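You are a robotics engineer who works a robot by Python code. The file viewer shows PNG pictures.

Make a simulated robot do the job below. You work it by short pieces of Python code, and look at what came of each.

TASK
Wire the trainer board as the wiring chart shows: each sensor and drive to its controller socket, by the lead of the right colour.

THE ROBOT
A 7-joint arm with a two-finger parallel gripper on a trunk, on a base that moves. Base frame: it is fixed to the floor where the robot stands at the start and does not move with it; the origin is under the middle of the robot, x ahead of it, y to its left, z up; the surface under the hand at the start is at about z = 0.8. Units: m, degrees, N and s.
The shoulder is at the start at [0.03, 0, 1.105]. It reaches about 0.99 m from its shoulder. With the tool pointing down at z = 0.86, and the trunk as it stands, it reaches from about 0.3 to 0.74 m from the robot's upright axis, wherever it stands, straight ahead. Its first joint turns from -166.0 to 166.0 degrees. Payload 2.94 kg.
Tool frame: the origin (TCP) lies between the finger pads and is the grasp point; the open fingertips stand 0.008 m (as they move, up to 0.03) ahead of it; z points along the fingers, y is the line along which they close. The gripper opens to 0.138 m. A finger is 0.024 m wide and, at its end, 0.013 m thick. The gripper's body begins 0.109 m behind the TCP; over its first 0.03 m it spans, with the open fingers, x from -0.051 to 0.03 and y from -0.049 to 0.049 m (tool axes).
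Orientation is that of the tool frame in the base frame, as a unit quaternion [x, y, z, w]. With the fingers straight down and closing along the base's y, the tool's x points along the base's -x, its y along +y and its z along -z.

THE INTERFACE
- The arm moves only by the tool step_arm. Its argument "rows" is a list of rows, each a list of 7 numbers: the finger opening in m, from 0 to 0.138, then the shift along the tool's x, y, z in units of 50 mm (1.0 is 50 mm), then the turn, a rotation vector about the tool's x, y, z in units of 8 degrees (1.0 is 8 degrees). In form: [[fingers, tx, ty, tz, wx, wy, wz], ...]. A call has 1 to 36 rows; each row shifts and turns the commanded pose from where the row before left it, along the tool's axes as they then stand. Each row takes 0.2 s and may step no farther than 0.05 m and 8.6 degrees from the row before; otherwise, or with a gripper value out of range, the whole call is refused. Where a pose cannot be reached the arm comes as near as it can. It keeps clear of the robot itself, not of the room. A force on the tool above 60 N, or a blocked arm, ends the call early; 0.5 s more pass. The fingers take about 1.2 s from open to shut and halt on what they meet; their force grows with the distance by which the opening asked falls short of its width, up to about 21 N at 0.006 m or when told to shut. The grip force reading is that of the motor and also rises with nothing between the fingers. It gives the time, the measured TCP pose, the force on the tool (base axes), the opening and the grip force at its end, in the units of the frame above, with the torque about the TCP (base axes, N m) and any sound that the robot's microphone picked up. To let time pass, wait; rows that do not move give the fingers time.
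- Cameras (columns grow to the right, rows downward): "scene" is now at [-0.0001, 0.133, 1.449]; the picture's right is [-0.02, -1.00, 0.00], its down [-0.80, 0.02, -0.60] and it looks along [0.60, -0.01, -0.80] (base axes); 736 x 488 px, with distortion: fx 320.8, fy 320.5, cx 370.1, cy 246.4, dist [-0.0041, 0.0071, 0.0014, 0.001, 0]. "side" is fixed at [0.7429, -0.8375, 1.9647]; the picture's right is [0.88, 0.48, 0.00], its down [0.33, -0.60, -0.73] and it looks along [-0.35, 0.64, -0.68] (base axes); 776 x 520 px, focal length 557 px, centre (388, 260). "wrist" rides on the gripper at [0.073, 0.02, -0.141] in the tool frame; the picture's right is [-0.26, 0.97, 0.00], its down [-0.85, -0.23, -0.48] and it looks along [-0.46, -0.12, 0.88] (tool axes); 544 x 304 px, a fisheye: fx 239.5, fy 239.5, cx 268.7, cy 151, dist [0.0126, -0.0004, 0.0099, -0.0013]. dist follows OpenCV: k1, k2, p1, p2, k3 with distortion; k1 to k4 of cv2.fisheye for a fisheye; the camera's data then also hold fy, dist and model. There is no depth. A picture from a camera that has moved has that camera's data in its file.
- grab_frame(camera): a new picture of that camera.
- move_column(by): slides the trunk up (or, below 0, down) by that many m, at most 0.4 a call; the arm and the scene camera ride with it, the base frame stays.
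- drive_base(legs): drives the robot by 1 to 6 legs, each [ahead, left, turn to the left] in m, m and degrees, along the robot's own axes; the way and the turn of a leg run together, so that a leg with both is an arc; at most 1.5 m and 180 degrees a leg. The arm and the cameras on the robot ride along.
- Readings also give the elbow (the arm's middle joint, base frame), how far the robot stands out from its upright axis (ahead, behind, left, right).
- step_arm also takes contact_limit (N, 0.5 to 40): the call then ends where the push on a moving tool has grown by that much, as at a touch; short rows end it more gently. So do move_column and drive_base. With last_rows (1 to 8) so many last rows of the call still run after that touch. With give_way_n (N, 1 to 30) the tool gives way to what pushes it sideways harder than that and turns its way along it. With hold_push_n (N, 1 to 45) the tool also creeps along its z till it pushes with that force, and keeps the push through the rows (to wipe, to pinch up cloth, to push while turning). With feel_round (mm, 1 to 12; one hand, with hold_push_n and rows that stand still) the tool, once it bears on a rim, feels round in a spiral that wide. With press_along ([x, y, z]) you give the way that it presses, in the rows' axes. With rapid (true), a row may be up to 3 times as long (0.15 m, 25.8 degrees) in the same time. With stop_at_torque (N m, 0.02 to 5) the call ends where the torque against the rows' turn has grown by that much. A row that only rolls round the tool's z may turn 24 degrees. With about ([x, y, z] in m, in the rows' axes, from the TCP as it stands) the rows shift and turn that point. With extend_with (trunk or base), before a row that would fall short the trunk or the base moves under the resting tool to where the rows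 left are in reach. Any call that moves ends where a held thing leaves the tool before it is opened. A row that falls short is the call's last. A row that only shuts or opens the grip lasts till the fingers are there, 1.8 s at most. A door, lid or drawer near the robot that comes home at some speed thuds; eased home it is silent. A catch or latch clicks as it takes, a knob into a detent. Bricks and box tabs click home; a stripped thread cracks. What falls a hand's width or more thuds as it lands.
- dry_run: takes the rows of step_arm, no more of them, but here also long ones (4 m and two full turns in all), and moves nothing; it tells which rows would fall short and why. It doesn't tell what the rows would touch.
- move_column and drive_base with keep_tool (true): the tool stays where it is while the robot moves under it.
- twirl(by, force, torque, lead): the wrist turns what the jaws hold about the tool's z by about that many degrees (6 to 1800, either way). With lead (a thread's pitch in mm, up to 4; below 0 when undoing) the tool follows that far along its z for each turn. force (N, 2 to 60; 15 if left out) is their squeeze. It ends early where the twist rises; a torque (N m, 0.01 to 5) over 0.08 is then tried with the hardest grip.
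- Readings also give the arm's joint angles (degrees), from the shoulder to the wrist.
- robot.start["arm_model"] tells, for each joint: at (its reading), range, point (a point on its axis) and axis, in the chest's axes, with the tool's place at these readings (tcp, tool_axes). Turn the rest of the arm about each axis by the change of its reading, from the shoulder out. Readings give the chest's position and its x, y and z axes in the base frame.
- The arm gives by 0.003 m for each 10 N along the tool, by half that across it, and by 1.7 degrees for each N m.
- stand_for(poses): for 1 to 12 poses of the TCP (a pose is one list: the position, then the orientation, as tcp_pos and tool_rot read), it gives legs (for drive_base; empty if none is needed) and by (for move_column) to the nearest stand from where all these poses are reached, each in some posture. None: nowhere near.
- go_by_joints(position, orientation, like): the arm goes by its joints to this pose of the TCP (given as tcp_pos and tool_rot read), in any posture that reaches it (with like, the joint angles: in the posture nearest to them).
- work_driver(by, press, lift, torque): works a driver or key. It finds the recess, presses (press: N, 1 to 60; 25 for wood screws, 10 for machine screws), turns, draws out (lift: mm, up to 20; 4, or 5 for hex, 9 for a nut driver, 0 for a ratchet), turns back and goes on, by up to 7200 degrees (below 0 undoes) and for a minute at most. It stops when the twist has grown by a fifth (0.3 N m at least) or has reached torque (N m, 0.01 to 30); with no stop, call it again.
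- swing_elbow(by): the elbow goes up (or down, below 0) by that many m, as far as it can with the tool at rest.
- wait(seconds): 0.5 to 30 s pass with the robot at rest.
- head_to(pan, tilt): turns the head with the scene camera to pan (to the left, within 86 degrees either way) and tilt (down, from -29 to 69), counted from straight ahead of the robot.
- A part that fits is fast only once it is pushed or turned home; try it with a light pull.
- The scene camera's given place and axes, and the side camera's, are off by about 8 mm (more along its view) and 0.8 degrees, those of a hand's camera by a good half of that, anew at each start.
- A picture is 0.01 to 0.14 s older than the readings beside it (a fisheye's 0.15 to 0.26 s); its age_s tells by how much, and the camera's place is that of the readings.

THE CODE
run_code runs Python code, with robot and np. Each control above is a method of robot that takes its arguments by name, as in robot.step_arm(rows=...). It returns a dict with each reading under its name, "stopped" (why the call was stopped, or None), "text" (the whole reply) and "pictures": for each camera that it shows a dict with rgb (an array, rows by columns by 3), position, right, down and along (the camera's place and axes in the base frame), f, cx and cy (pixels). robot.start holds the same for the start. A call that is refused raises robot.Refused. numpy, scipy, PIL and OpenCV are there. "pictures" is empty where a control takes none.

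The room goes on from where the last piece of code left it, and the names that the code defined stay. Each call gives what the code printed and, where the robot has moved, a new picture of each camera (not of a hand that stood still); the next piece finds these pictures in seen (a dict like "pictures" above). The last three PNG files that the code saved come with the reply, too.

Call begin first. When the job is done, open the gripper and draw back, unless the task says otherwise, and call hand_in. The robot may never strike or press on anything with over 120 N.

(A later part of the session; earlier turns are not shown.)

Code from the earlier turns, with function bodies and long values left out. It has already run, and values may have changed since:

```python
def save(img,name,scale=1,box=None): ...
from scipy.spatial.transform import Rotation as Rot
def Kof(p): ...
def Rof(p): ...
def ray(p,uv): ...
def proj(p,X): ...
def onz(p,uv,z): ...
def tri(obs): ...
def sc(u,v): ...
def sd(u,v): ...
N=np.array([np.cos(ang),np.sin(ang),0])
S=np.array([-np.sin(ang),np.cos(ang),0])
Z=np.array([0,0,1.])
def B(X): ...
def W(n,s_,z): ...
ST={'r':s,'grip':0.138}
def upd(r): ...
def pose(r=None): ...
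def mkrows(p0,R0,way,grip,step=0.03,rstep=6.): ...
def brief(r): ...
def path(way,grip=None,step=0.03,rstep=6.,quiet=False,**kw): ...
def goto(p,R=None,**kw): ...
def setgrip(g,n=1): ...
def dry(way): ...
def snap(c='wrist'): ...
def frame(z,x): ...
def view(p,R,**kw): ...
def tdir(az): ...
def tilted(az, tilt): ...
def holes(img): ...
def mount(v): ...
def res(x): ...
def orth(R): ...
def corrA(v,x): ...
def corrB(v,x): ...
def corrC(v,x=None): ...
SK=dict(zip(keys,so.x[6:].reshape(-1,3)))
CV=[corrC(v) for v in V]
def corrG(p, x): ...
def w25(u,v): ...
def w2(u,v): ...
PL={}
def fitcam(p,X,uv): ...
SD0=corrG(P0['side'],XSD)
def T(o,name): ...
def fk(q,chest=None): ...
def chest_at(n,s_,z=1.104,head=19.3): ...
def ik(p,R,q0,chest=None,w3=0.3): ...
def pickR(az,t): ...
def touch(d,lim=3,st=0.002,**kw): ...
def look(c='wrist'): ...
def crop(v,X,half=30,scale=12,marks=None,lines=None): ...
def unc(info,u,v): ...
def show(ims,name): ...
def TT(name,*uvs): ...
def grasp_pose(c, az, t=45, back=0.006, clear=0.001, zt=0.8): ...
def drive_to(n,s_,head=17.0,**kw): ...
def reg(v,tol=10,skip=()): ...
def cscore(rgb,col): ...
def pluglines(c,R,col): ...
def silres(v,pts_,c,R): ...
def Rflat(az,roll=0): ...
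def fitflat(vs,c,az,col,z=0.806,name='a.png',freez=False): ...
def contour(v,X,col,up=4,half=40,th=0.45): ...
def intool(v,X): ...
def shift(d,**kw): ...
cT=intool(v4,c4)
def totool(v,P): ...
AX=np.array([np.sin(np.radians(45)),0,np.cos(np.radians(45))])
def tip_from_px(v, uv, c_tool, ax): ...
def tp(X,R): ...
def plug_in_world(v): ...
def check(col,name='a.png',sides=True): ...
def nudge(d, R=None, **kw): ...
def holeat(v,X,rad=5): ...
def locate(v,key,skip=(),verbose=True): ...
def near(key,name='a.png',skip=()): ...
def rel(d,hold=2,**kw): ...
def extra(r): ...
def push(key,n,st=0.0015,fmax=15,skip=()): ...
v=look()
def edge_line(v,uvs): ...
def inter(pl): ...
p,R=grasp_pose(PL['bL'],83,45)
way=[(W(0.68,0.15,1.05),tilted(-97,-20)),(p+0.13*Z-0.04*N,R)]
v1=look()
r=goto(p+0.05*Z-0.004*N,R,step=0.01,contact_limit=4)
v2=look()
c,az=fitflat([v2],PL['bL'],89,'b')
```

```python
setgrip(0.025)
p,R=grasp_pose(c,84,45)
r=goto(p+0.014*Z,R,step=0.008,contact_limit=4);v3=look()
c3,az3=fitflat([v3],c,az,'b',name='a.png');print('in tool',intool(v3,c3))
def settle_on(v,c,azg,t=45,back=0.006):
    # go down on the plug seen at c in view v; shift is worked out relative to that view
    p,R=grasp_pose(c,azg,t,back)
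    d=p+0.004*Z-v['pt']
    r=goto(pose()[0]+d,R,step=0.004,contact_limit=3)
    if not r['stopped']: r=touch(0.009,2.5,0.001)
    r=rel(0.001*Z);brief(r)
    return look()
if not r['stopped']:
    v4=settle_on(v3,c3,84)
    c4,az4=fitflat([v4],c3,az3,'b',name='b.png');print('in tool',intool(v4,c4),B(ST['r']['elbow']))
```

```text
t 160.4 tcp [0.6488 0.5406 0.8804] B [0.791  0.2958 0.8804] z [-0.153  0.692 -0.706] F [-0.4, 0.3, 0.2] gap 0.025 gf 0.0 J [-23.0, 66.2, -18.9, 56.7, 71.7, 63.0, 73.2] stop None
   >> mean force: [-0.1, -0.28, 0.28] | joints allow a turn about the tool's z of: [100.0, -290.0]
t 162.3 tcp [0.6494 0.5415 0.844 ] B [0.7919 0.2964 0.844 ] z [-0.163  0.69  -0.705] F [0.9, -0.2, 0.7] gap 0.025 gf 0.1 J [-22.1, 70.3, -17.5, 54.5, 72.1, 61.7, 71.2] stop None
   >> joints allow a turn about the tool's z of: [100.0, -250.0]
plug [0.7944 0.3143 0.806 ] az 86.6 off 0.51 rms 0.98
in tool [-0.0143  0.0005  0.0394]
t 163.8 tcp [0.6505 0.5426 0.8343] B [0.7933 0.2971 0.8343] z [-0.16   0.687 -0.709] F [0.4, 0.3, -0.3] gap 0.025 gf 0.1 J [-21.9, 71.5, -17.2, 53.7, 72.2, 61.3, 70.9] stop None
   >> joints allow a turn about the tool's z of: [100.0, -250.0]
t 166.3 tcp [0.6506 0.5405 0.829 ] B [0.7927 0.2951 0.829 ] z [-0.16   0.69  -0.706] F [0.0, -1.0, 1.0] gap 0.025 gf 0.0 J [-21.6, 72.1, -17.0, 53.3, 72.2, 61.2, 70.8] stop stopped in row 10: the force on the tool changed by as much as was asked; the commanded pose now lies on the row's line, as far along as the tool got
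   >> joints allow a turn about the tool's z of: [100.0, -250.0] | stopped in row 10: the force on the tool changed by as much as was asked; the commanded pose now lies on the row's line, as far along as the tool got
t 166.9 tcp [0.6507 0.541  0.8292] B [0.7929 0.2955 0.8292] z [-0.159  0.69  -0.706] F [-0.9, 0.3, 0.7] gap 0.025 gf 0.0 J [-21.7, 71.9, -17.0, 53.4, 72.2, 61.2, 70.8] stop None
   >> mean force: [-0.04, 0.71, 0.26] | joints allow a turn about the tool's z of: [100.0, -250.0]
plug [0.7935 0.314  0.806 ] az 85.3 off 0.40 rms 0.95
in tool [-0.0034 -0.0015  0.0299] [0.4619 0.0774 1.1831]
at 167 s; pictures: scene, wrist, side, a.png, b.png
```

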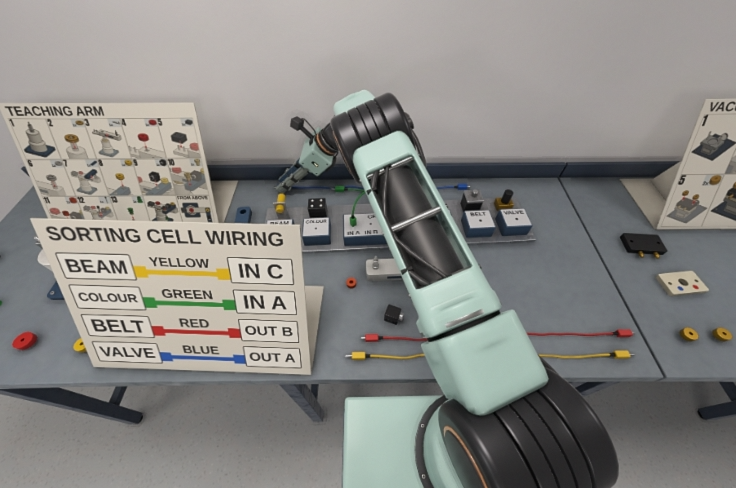

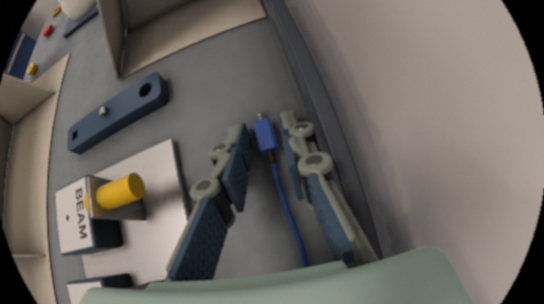

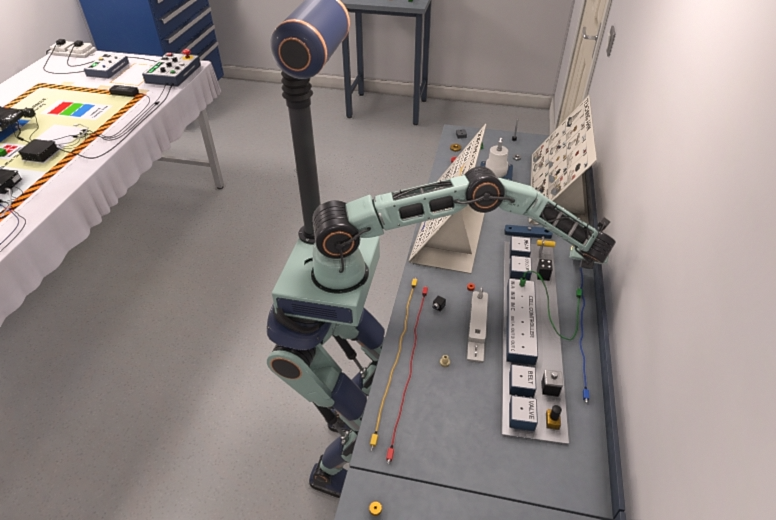

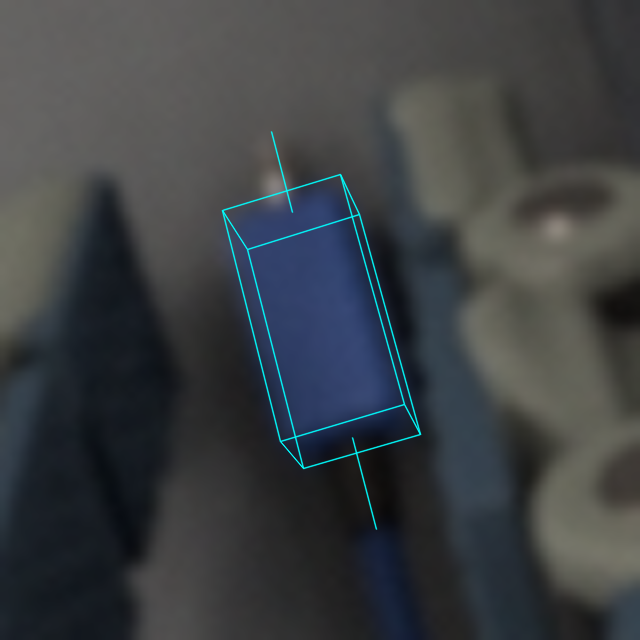

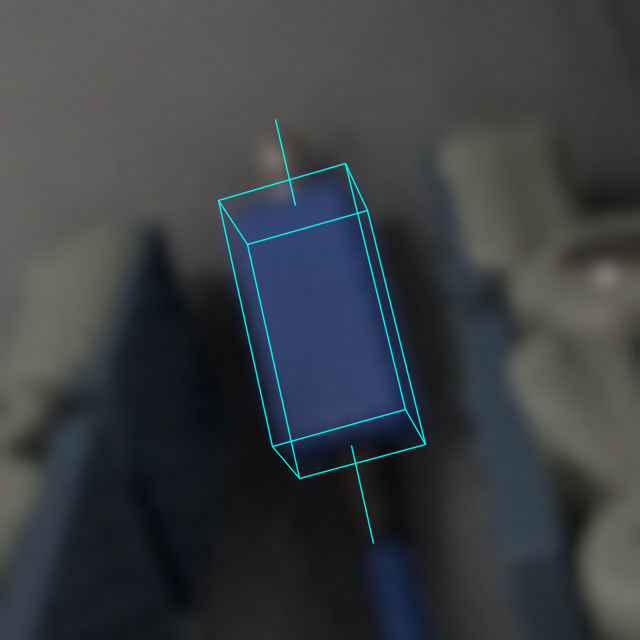

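```python
def grab(v4,c4,lift=0.04*Z):
    global cT
    setgrip(0.016);setgrip(0.0,2)
    v5=look()
    r=shift(lift,step=0.01)
    v6=look()
    cT=intool(v4,c4)*[1,0,1]+[-0.0003,0,0.0003]
    ims=[crop(v,totool(v,cT),32,10) for v in (v4,v5,v6)]
    show([i[0] for i in ims],'a.png');print(cT,ims[2][1])
    return v6,ims[2][1]
v6,inf=grab(v4,c4,0.04*Z-0.01*N-0.003*S)
```

```text
t 168.0 tcp [0.6507 0.5411 0.8293] B [0.793  0.2956 0.8293] z [-0.159  0.69  -0.706] F [0.3, -0.1, 0.3] gap 0.0162 gf 0.1 J [-21.6, 71.9, -17.0, 53.4, 72.2, 61.2, 70.8] stop None
   >> mean force: [0.17, -0.34, -0.19] | joints allow a turn about the tool's z of: [100.0, -250.0]
t 169.4 tcp [0.6507 0.5411 0.8293] B [0.793  0.2956 0.8293] z [-0.159  0.69  -0.706] F [-0.7, 0.5, 0.5] gap 0.0133 gf 20.7 J [-21.6, 71.9, -17.0, 53.4, 72.2, 61.2, 70.8] stop None
   >> mean force: [0.0, -0.32, 0.09] | joints allow a turn about the tool's z of: [100.0, -250.0]
t 171.3 tcp [0.6423 0.5365 0.8689] B [0.7835 0.2941 0.8689] z [-0.158  0.69  -0.707] F [0.5, -0.2, 0.1] gap 0.0133 gf 21.0 J [-22.4, 65.9, -17.1, 59.1, 71.1, 61.7, 70.8] stop None
   >> joints allow a turn about the tool's z of: [100.0, -290.0]
[-0.0037  0.      0.0302] (235, 103, 10)
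at 172 s; pictures: scene, wrist, side, a.png
```

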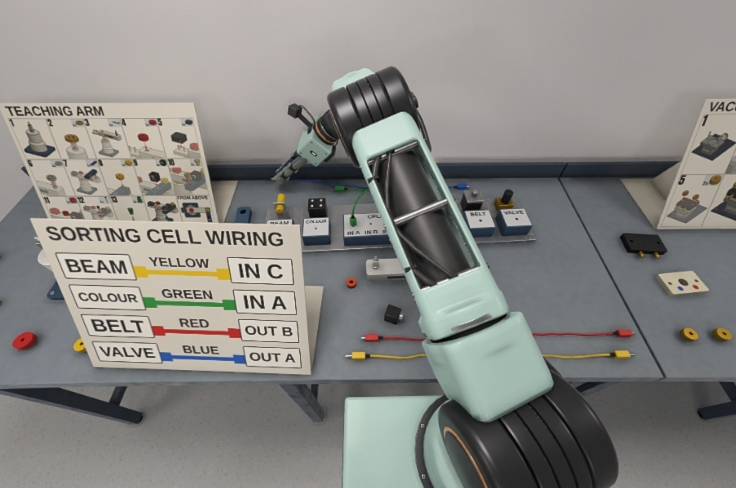

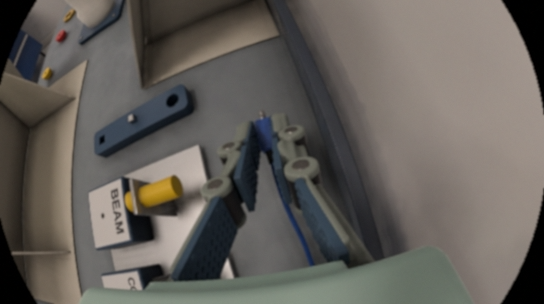

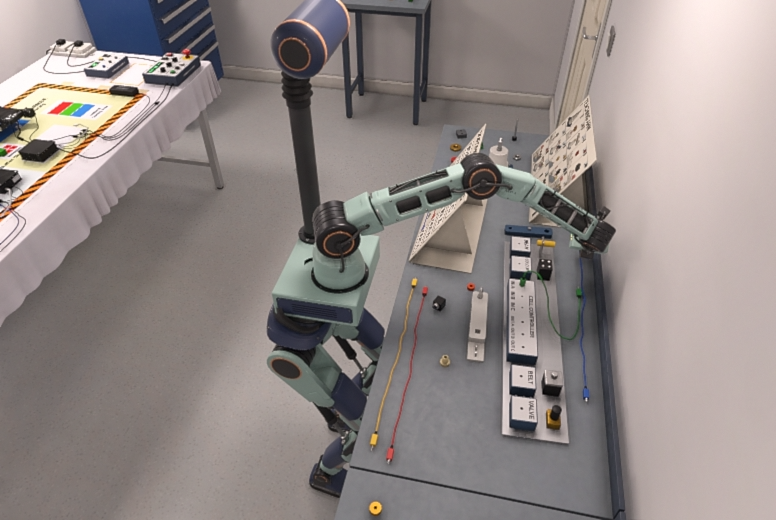

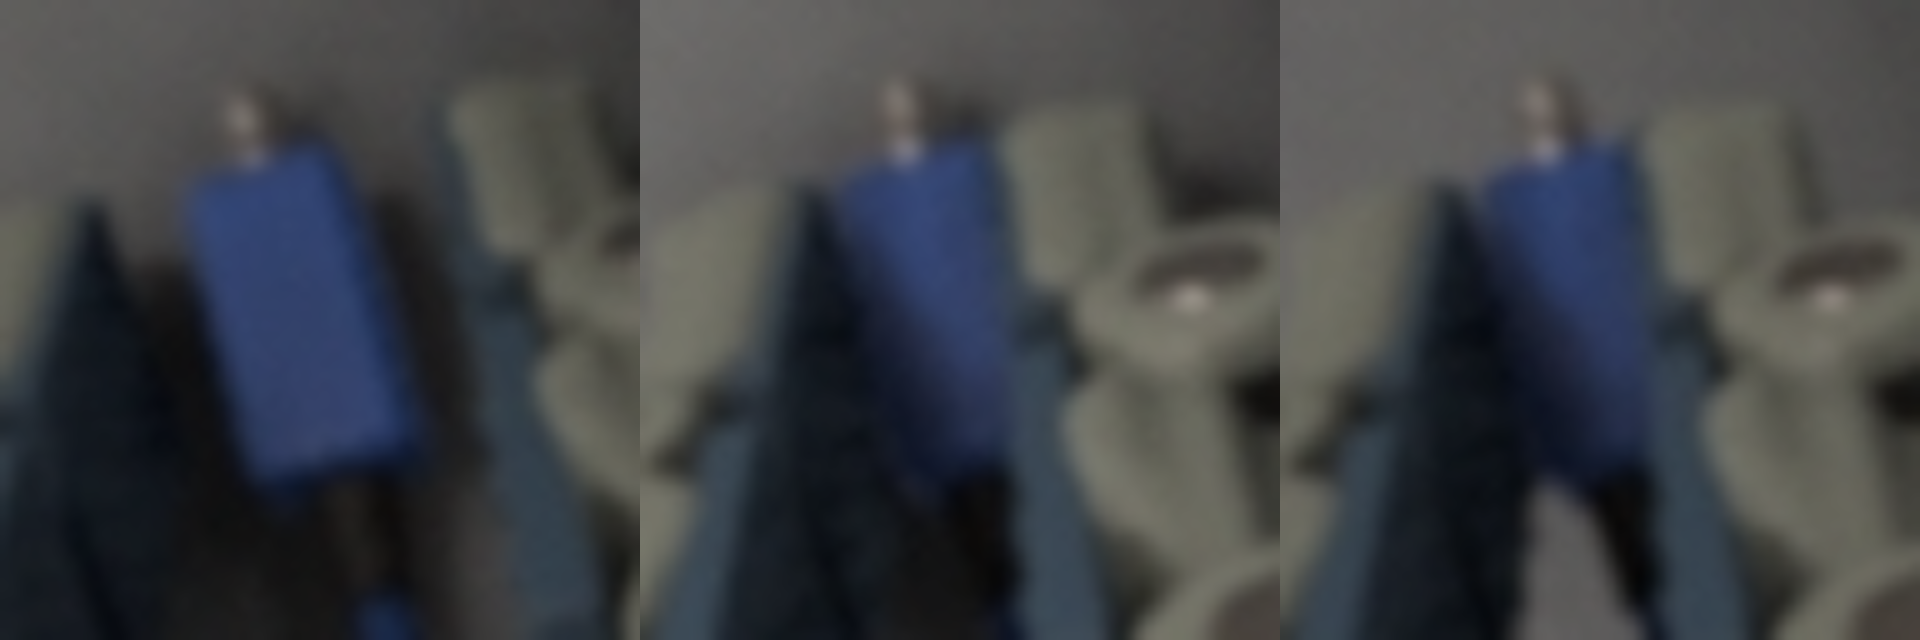

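```python
TIP,l=tip_from_px(v6,unc(inf,266,80),cT,AX);print(TIP,l)
way=[tp(W(0.78,0.31,0.93),pickR(84,45)),tp(W(0.775,0.22,1.0),pickR(84,30)),tp(W(0.755,0.12,1.04),pickR(88,5)),tp(W(0.70,0.04,1.04),tilted(-60,10))]
dry(way)
r=path(way,step=0.015,rstep=3);print(B(r['elbow']))
a=look('side');save(a['rgb'],'b.png',4,(450,170,680,440))
```

```text
[ 0.0117 -0.0005  0.0455] 0.021678791745859526
every row is in reach
t 179.2 tcp [0.6521 0.2665 1.0883] B [0.7035 0.036  1.0883] z [ 0.132 -0.119 -0.984] F [-0.1, 0.9, -0.1] gap 0.0133 gf 20.8 J [-39.4, 36.9, -44.0, 71.3, 16.2, 75.6, 57.1] stop None
   >> joints allow a turn about the tool's z of: [130.0, -250.0]
[0.3306 0.0891 1.3784]
at 180 s; pictures: scene, wrist, side, b.png
```

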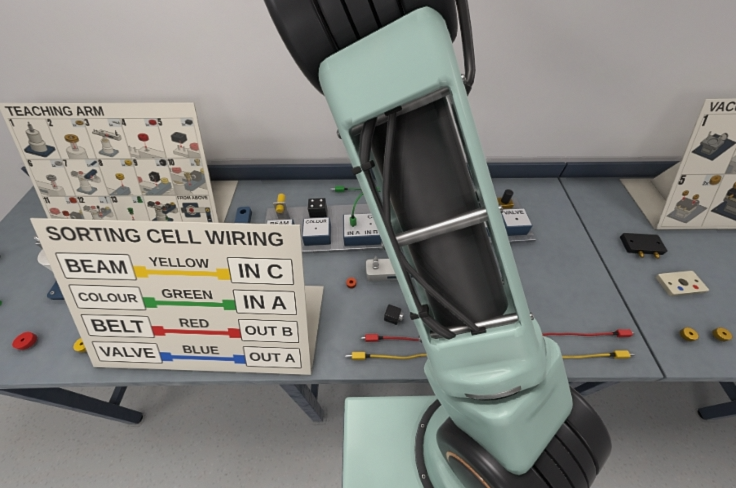

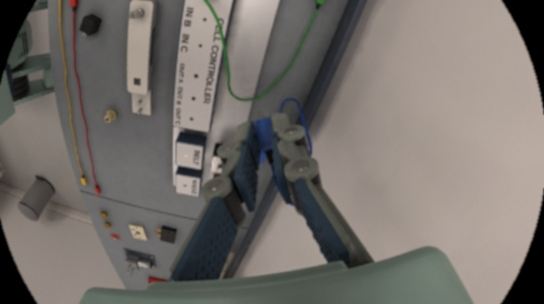

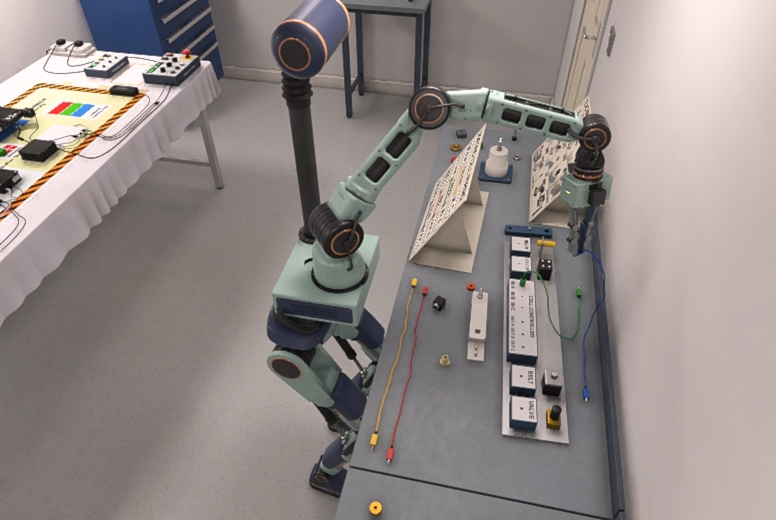

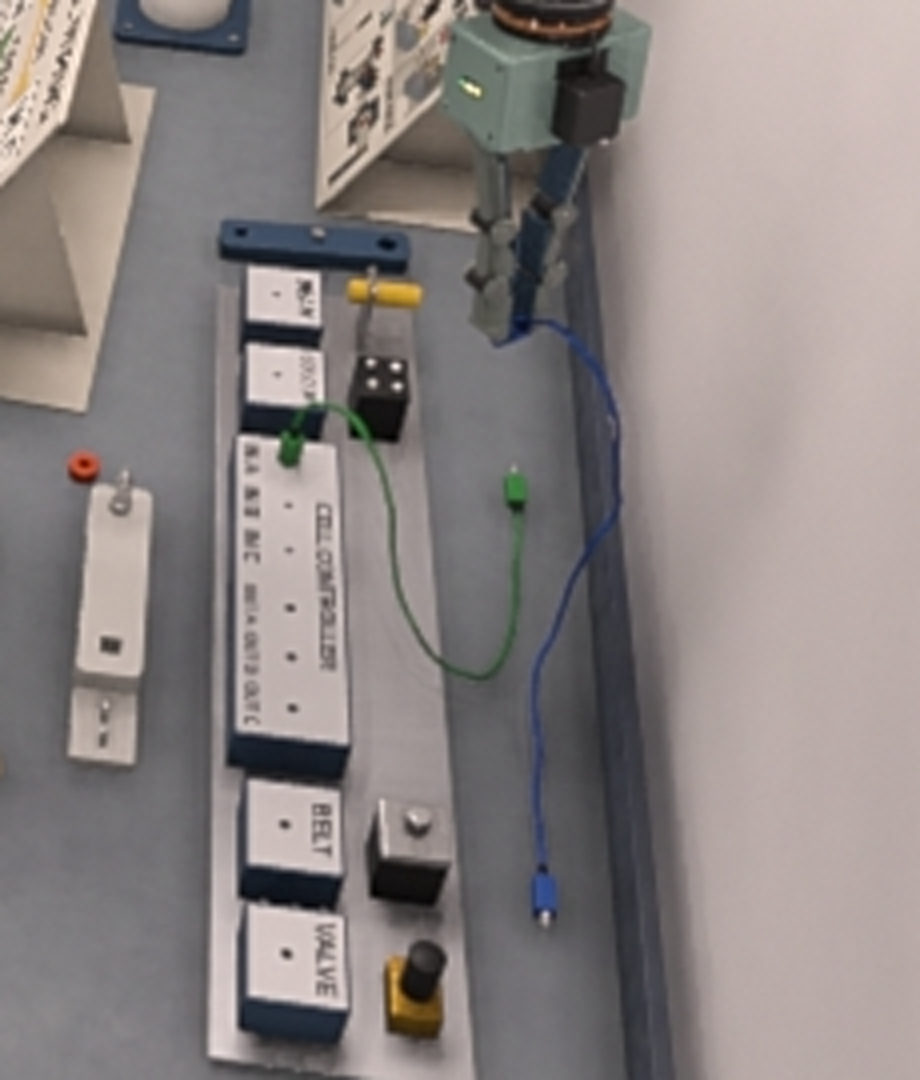

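```python
r=drive_to(0.07,-0.04)
X=SK['OUTA']
way=[tp(W(0.63,0.02,1.01),tilted(-20,25)),tp(W(0.61,0.0,0.95),tilted(-10,45)),tp(X+0.02*Z,tilted(-10,45))]
dry(way)
r=path(way,step=0.012,rstep=2.5);print(B(r['elbow']))
v,X,d=near('OUTA',skip=('INA',))
a=look('side');save(a['rgb'],'b.png',4,(420,170,680,440))
```

```text
t 180.9 tcp [0.6272 0.2466 1.0883] B [0.6735 0.0254 1.0883] z [ 0.133 -0.117 -0.984] F [0.3, -0.7, -0.5] gap 0.0133 gf 21.1 J [-39.4, 36.9, -44.0, 71.3, 16.2, 75.7, 57.2] stop None
base [ 0.0638 -0.0422  0.    ] 17.2 [0.649, 0.283, 0.283, 0.283]
every row is in reach
t 188.3 tcp [0.5615 0.1746 0.9053] B [ 0.5877 -0.0208  0.9053] z [ 0.698  0.11  -0.708] F [0.3, -0.4, -0.4] gap 0.0133 gf 21.1 J [-65.5, 39.6, -58.7, 140.1, -21.4, -26.5, 57.1] stop None
   >> joints allow a turn about the tool's z of: [280.0, -310.0]
[0.2335 0.1614 1.3697]
seen ['COLOUR', 'INB', 'INC', 'OUTA', 'OUTB', 'OUTC', 'BELT'] off [ 0.5 -0.2  0.4] socket-tip mm [ -0.1   0.9 -19.6] res 0.49
mean F [0.44, 0.55, -0.12]
at 189 s; pictures: scene, wrist, side, a.png, b.png
```

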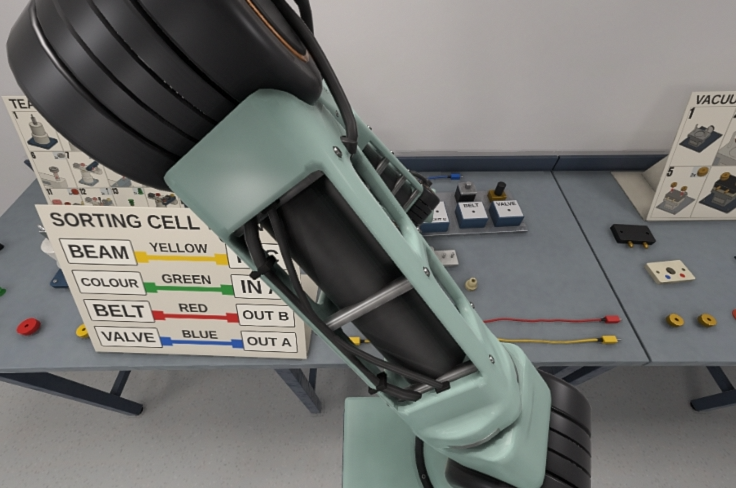

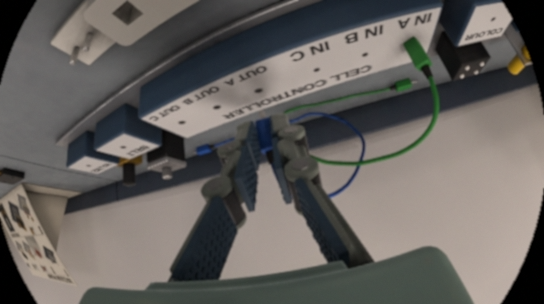

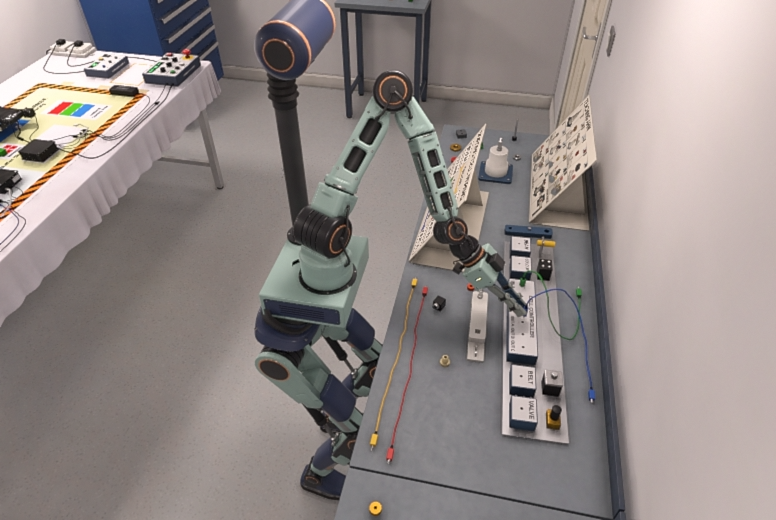

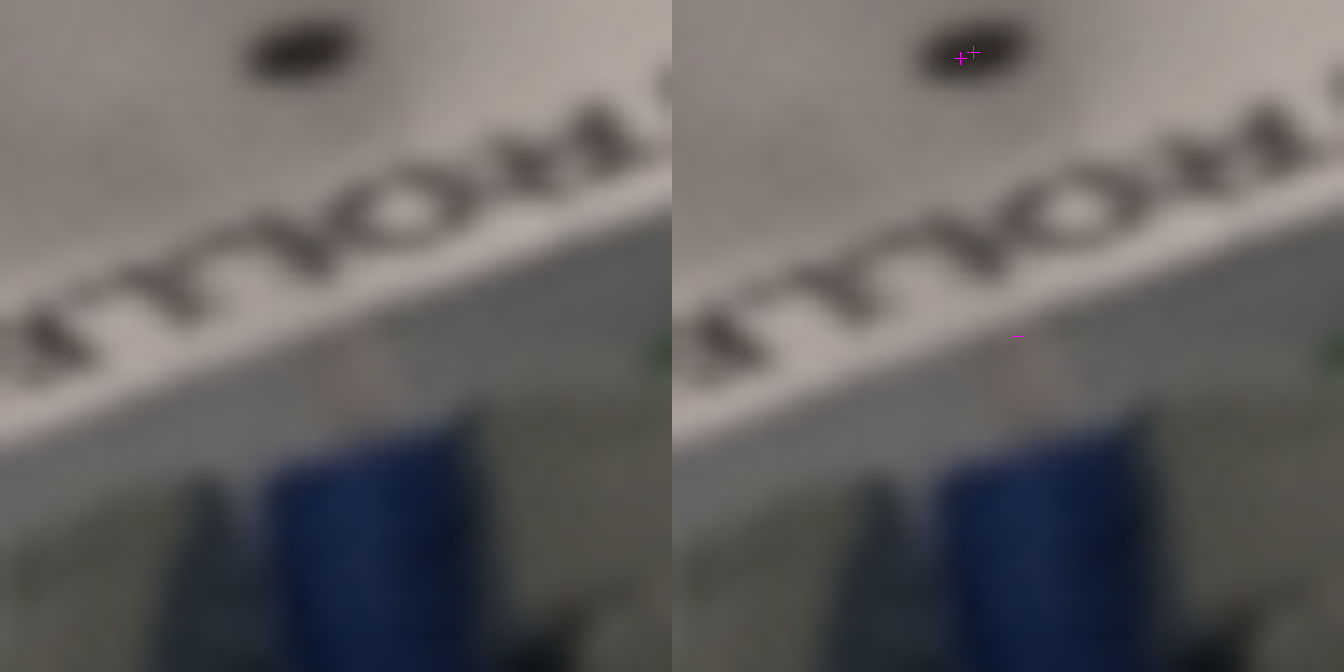

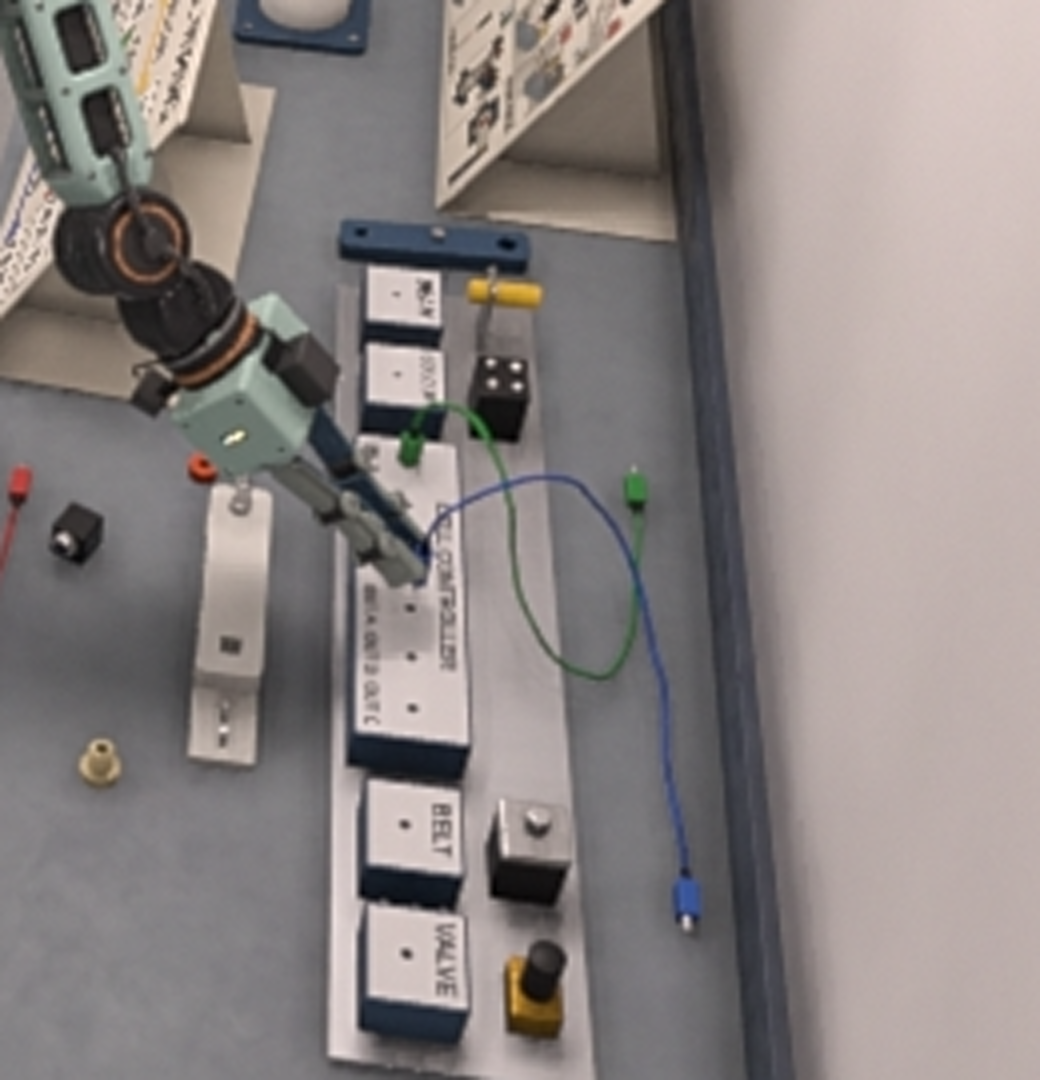

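```python
def sidepos(uv,z=0.806): return B(onz(SD0,uv,z))
def s4(u,v,o=(420,170),k=4): return (o[0]+(u+.5)/k-.5,o[1]+(v+.5)/k-.5)
print(sidepos(s4(686,899)),sidepos(s4(636,489)))
for uv in [(697,400),(718,700),(733,900),(744,1070)]: print(sidepos(s4(*uv),0.80))
ims=[crop(a,W(0.78,-0.2,0.806),30,12,marks=[W(0.80,-0.2,0.80),W(0.81,-0.2,0.80),W(0.82,-0.2,0.80),W(0.78,-0.2,0.806)])[0],crop(CV[7],W(0.79,-0.1,0.806),45,8,marks=[W(n_,s_,0.80) for n_ in (0.8,0.81,0.82) for s_ in (-0.1,-0.2)])[0]]
show(ims,'a.png')
```

```text
[ 0.7797 -0.1971  0.806 ] [0.7795 0.1512 0.806 ]
[0.8346 0.2601 0.8   ]
[ 0.818  -0.0317  0.8   ]
[ 0.8097 -0.1889  0.8   ]
[ 0.8026 -0.3048  0.8   ]
at 189 s; pictures: a.png
```

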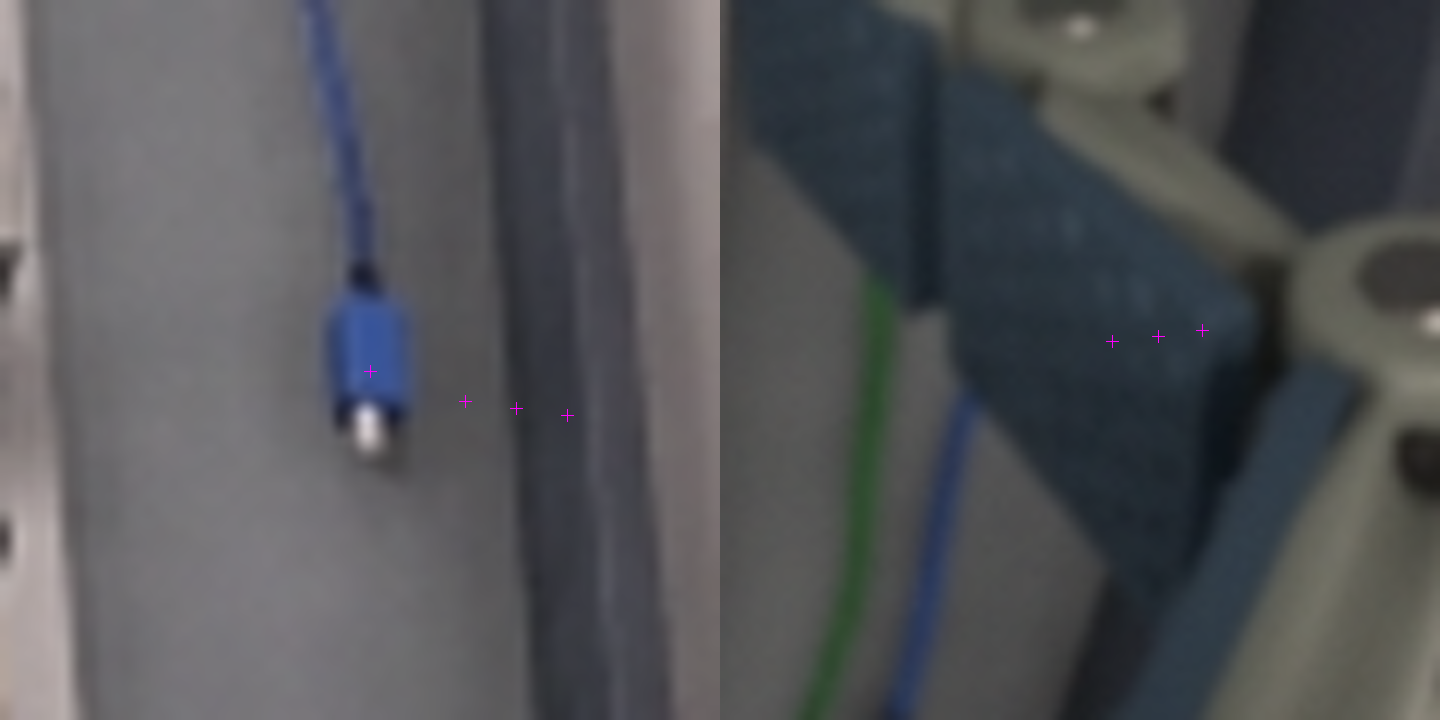

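```python
def align(key,skip=(),h=0.004):
    v=look();X,d=locate(v,key,skip)
    if -d[2]>h+0.003:
        nudge(d+h*Z,step=0.005,quiet=True);v=look();X,d=locate(v,key,skip)
    for i in range(3):
        if np.hypot(*d[:2])<0.0005: break
        rel(d*[1,1,0],hold=1);v=look();X,d=locate(v,key,skip)
    tip=totool(v,TIP)
    show([crop(v,tip,24,14)[0],crop(v,tip,24,14,marks=[tip,X,tip+d[2]*Z])[0]],'a.png')
    print(ST['r']['joint angles'],B(ST['r']['elbow']))
    return v,X,d
v,X,d=align('OUTA',('INA',))
```

```text
seen ['COLOUR', 'INB', 'INC', 'OUTA', 'OUTB', 'OUTC', 'BELT'] off [ 0.5 -0.1  0.4] socket-tip mm [ -0.1   1.  -19.6] res 0.46
seen ['COLOUR', 'INB', 'INC', 'OUTA', 'OUTB', 'OUTC', 'BELT'] off [-0.1  1.1  0. ] socket-tip mm [ 0.4 -0.7 -4.6] res 0.45
seen ['COLOUR', 'INB', 'INC', 'OUTA', 'OUTB', 'OUTC', 'BELT'] off [-0.7  1.6  0.4] socket-tip mm [ 0.4  0.3 -4.6] res 0.32
seen ['COLOUR', 'INB', 'INC', 'OUTA', 'OUTB', 'OUTC', 'BELT'] off [-0.4  0.9  0.3] socket-tip mm [-0.1 -0.7 -4.7] res 0.26
seen ['COLOUR', 'INB', 'INC', 'OUTA', 'OUTB', 'OUTC', 'BELT'] off [-0.1  0.1 -0.7] socket-tip mm [-0.1  0.4 -4.6] res 0.37
[-64.6, 43.1, -57.3, 140.0, -20.4, -29.2, 58.5] [0.2416 0.1743 1.354 ]
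at 195 s; pictures: scene, wrist, side, a.png
```

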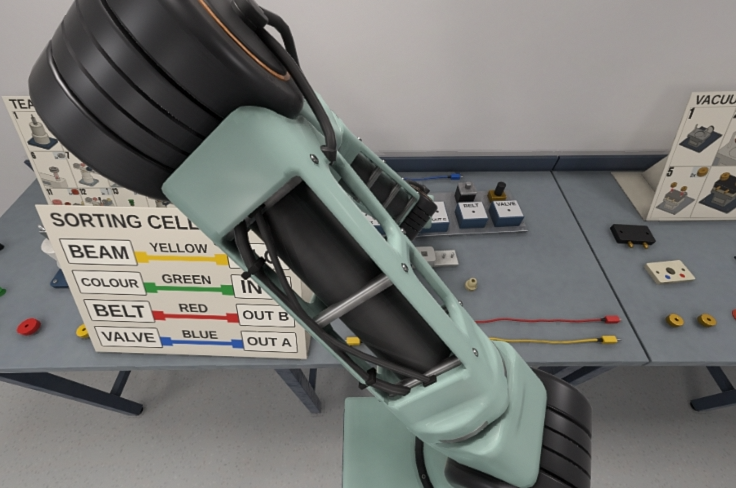

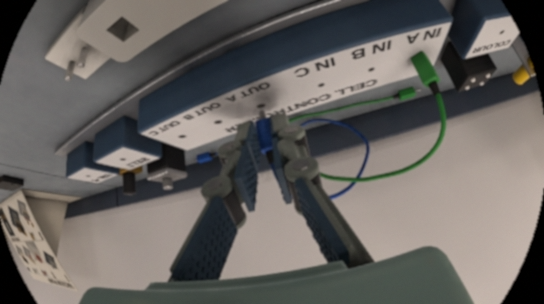

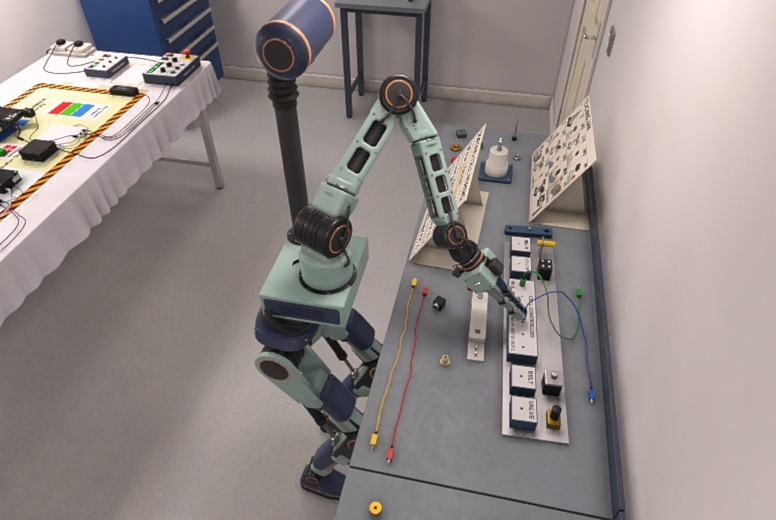

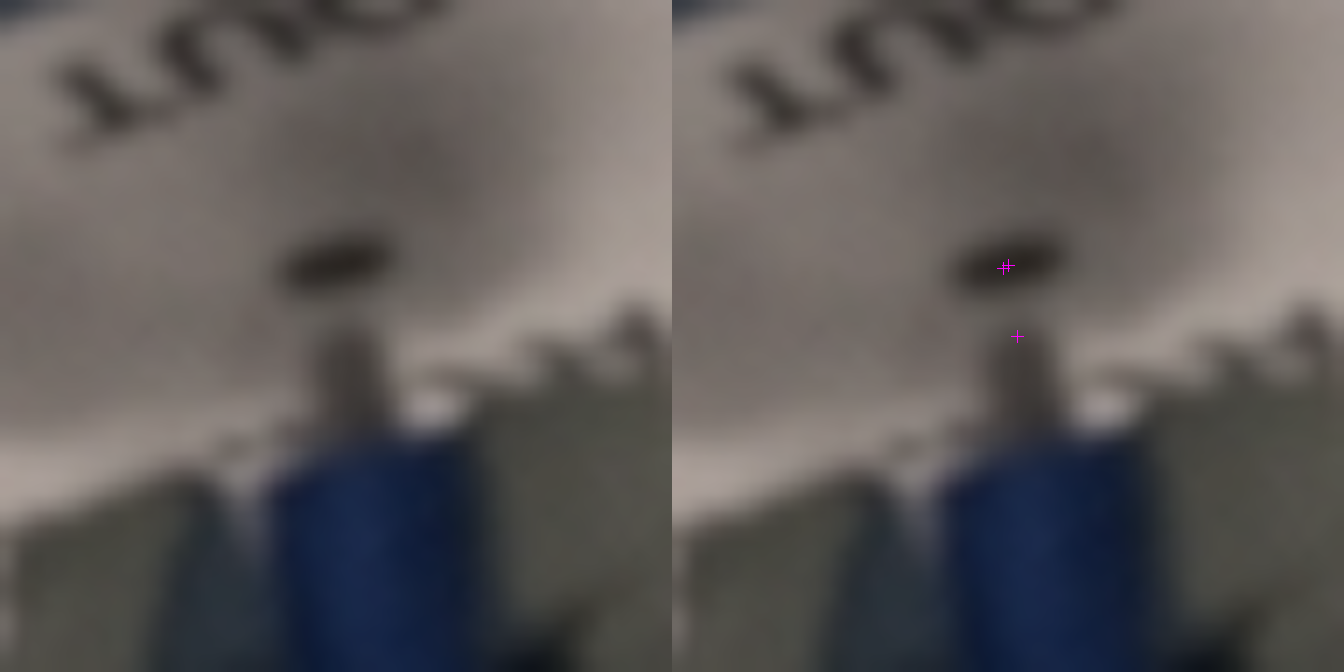

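```python
r=touch(0.007,4,0.001)
v=push('OUTA',1,st=0.0005,skip=('INA',))
X,d=locate(v,'OUTA',('INA','OUTA'))
if d[2]>0.0015 or ST['r']['mean force'][2]<2:
    v=push('OUTA',12,fmax=15,skip=('INA',))
show([crop(v,totool(v,TIP),30,16)[0]],'a.png');print(ST['r']['joint angles'],B(ST['r']['elbow']))
```

```text
t 196.5 tcp [0.5605 0.1768 0.885 ] B [ 0.5874 -0.0184  0.885 ] z [ 0.701  0.112 -0.705] F [0.3, 0.3, 2.6] gap 0.0133 gf 20.8 J [-64.2, 44.5, -56.5, 139.8, -19.4, -30.3, 58.6] stop None
   >> joints allow a turn about the tool's z of: [280.0, -310.0]
depth [-0.6 -0.1  2. ] F [0.3 1.7 2.8] z 0.8832 
seen ['COLOUR', 'INB', 'INC', 'OUTB', 'OUTC', 'BELT'] off [-0.1  0.  -0.5] socket-tip mm [-0.6 -0.1  2. ] res 0.39
depth [-0.7 -0.1  3.5] F [-1.4  0.5  5.2] z 0.8832 
depth [-0.7 -0.1  3.6] F [-0.1  0.2  5. ] z 0.883 
depth [-0.7 -0.   4.5] F [-0.3  0.4  8.2] z 0.882 
depth [-0.7 -0.1  5. ] F [-1.9  0.5  9.3] z 0.8805 
depth [-0.7 -0.1  5.7] F [-1.1 -0.2 11.8] z 0.879 
depth [-0.7 -0.1  8.6] F [-0.2 -0.5  8.8] z 0.877 heard: snap
depth [-0.7 -0.1  9.7] F [-0.2 -0.1  9.2] z 0.8755 
depth [-0.6 -0.1  9.7] F [-0.7  0.4 11.9] z 0.8754 
depth [-0.7 -0.1  9.8] F [-2.   0.7 16.7] z 0.8753 
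[-63.7, 47.2, -55.4, 140.1, -16.9, -33.4, 58.5] [0.2525 0.1859 1.3356]
at 207 s; pictures: scene, wrist, side, a.png
```

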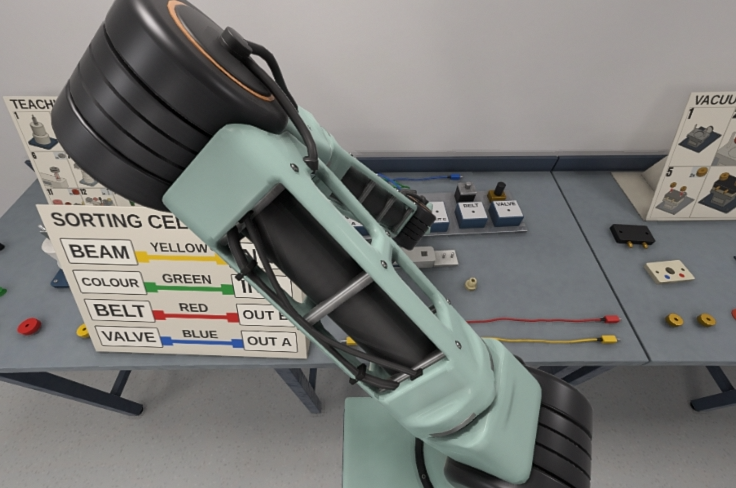

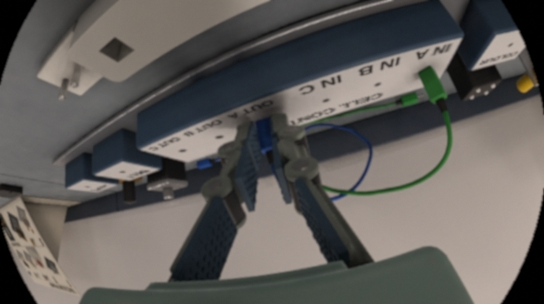

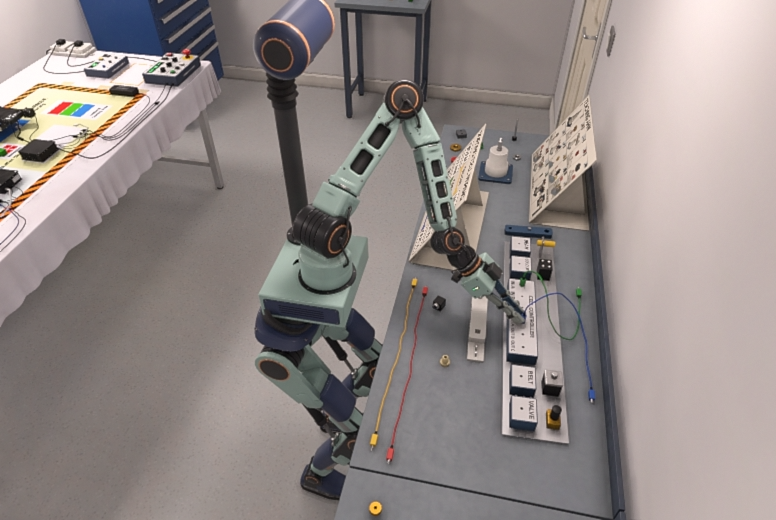

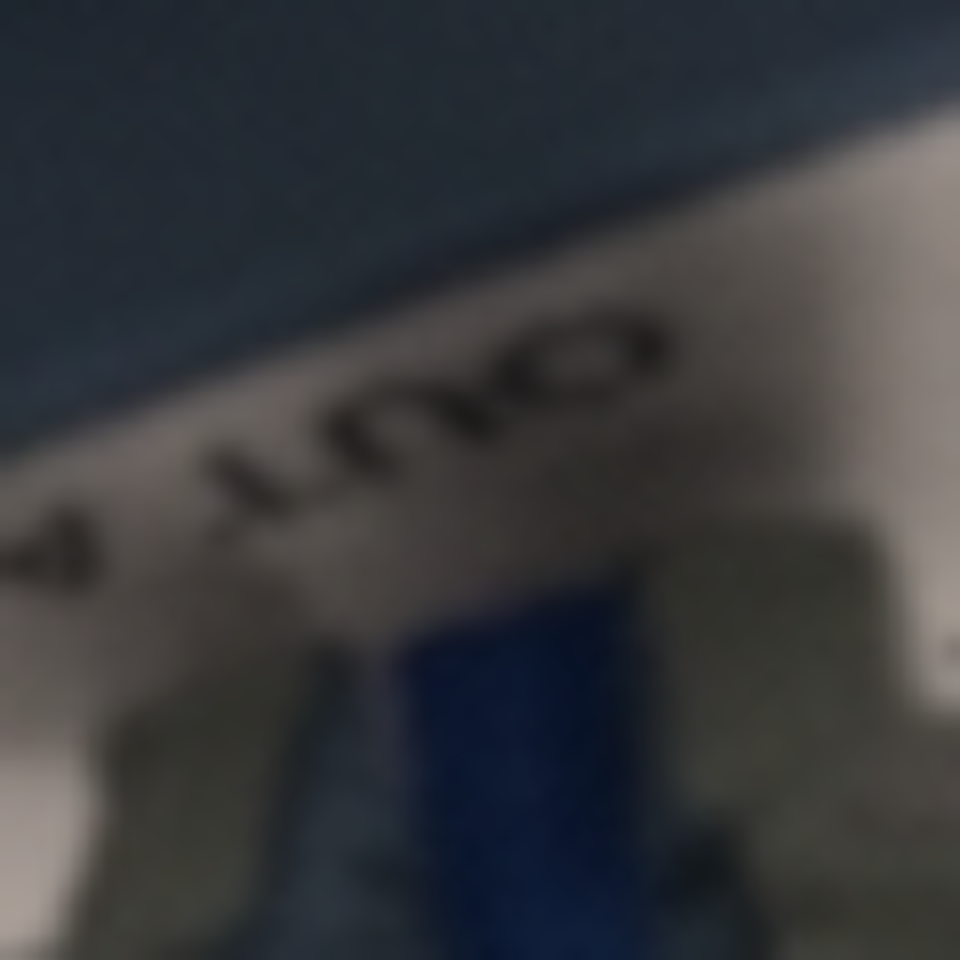

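```python
def ease(key,skip,target=2.0):
    for i in range(8):
        F=ST['r']['mean force'][2]
        if F<target+1.2: break
        v=push(key,1,st=-min(0.003,(F-target)*0.00045),fmax=50,skip=skip)
ease('OUTA',('INA',))
setgrip(0.022);rel(0.003*Z);setgrip(0.0,2)
va=look();X,d=locate(va,'OUTA',('INA','OUTA'))
v=push('OUTA',6,fmax=12,skip=('INA',))
show([crop(x,totool(x,TIP),30,12)[0] for x in (va,v)],'a.png')
```

```text
depth [-0.7 -0.1  9.8] F [1.8 1.1 7. ] z 0.8754 
depth [-0.6 -0.   9.8] F [ 0.7 -0.1  2.8] z 0.8756 
t 209.6 tcp [0.5606 0.1756 0.8754] B [ 0.5871 -0.0196  0.8754] z [ 0.698  0.112 -0.708] F [1.4, 0.1, -0.9] gap 0.0221 gf 0.1 J [-63.0, 46.1, -55.2, 139.8, -18.4, -31.9, 58.4] stop None
   >> mean force: [0.24, 0.28, 1.11] | joints allow a turn about the tool's z of: [280.0, -310.0]
t 211.3 tcp [0.5611 0.1753 0.8781] B [ 0.5875 -0.02    0.8781] z [ 0.699  0.114 -0.706] F [0.7, 1.3, 0.6] gap 0.0134 gf 20.2 J [-63.1, 45.5, -55.4, 139.8, -18.7, -31.5, 58.2] stop None
   >> mean force: [0.15, 0.59, 0.25] | joints allow a turn about the tool's z of: [280.0, -310.0]
seen ['COLOUR', 'INB', 'INC', 'OUTB', 'OUTC', 'BELT'] off [0.1 0.  0.3] socket-tip mm [-0.5  0.3  8. ] res 0.29
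depth [-0.5  0.3  8. ] F [-0.5  0.8  4.8] z 0.878 
depth [-0.6  0.3  8. ] F [-1.2  1.9  7.3] z 0.8779 
depth [-0.5  0.3  8. ] F [-0.7  0.9 11.6] z 0.8778 
depth [-0.6  0.3  8.1] F [-1.4  0.3 14.1] z 0.8777
at 216 s; pictures: scene, wrist, side, a.png
```

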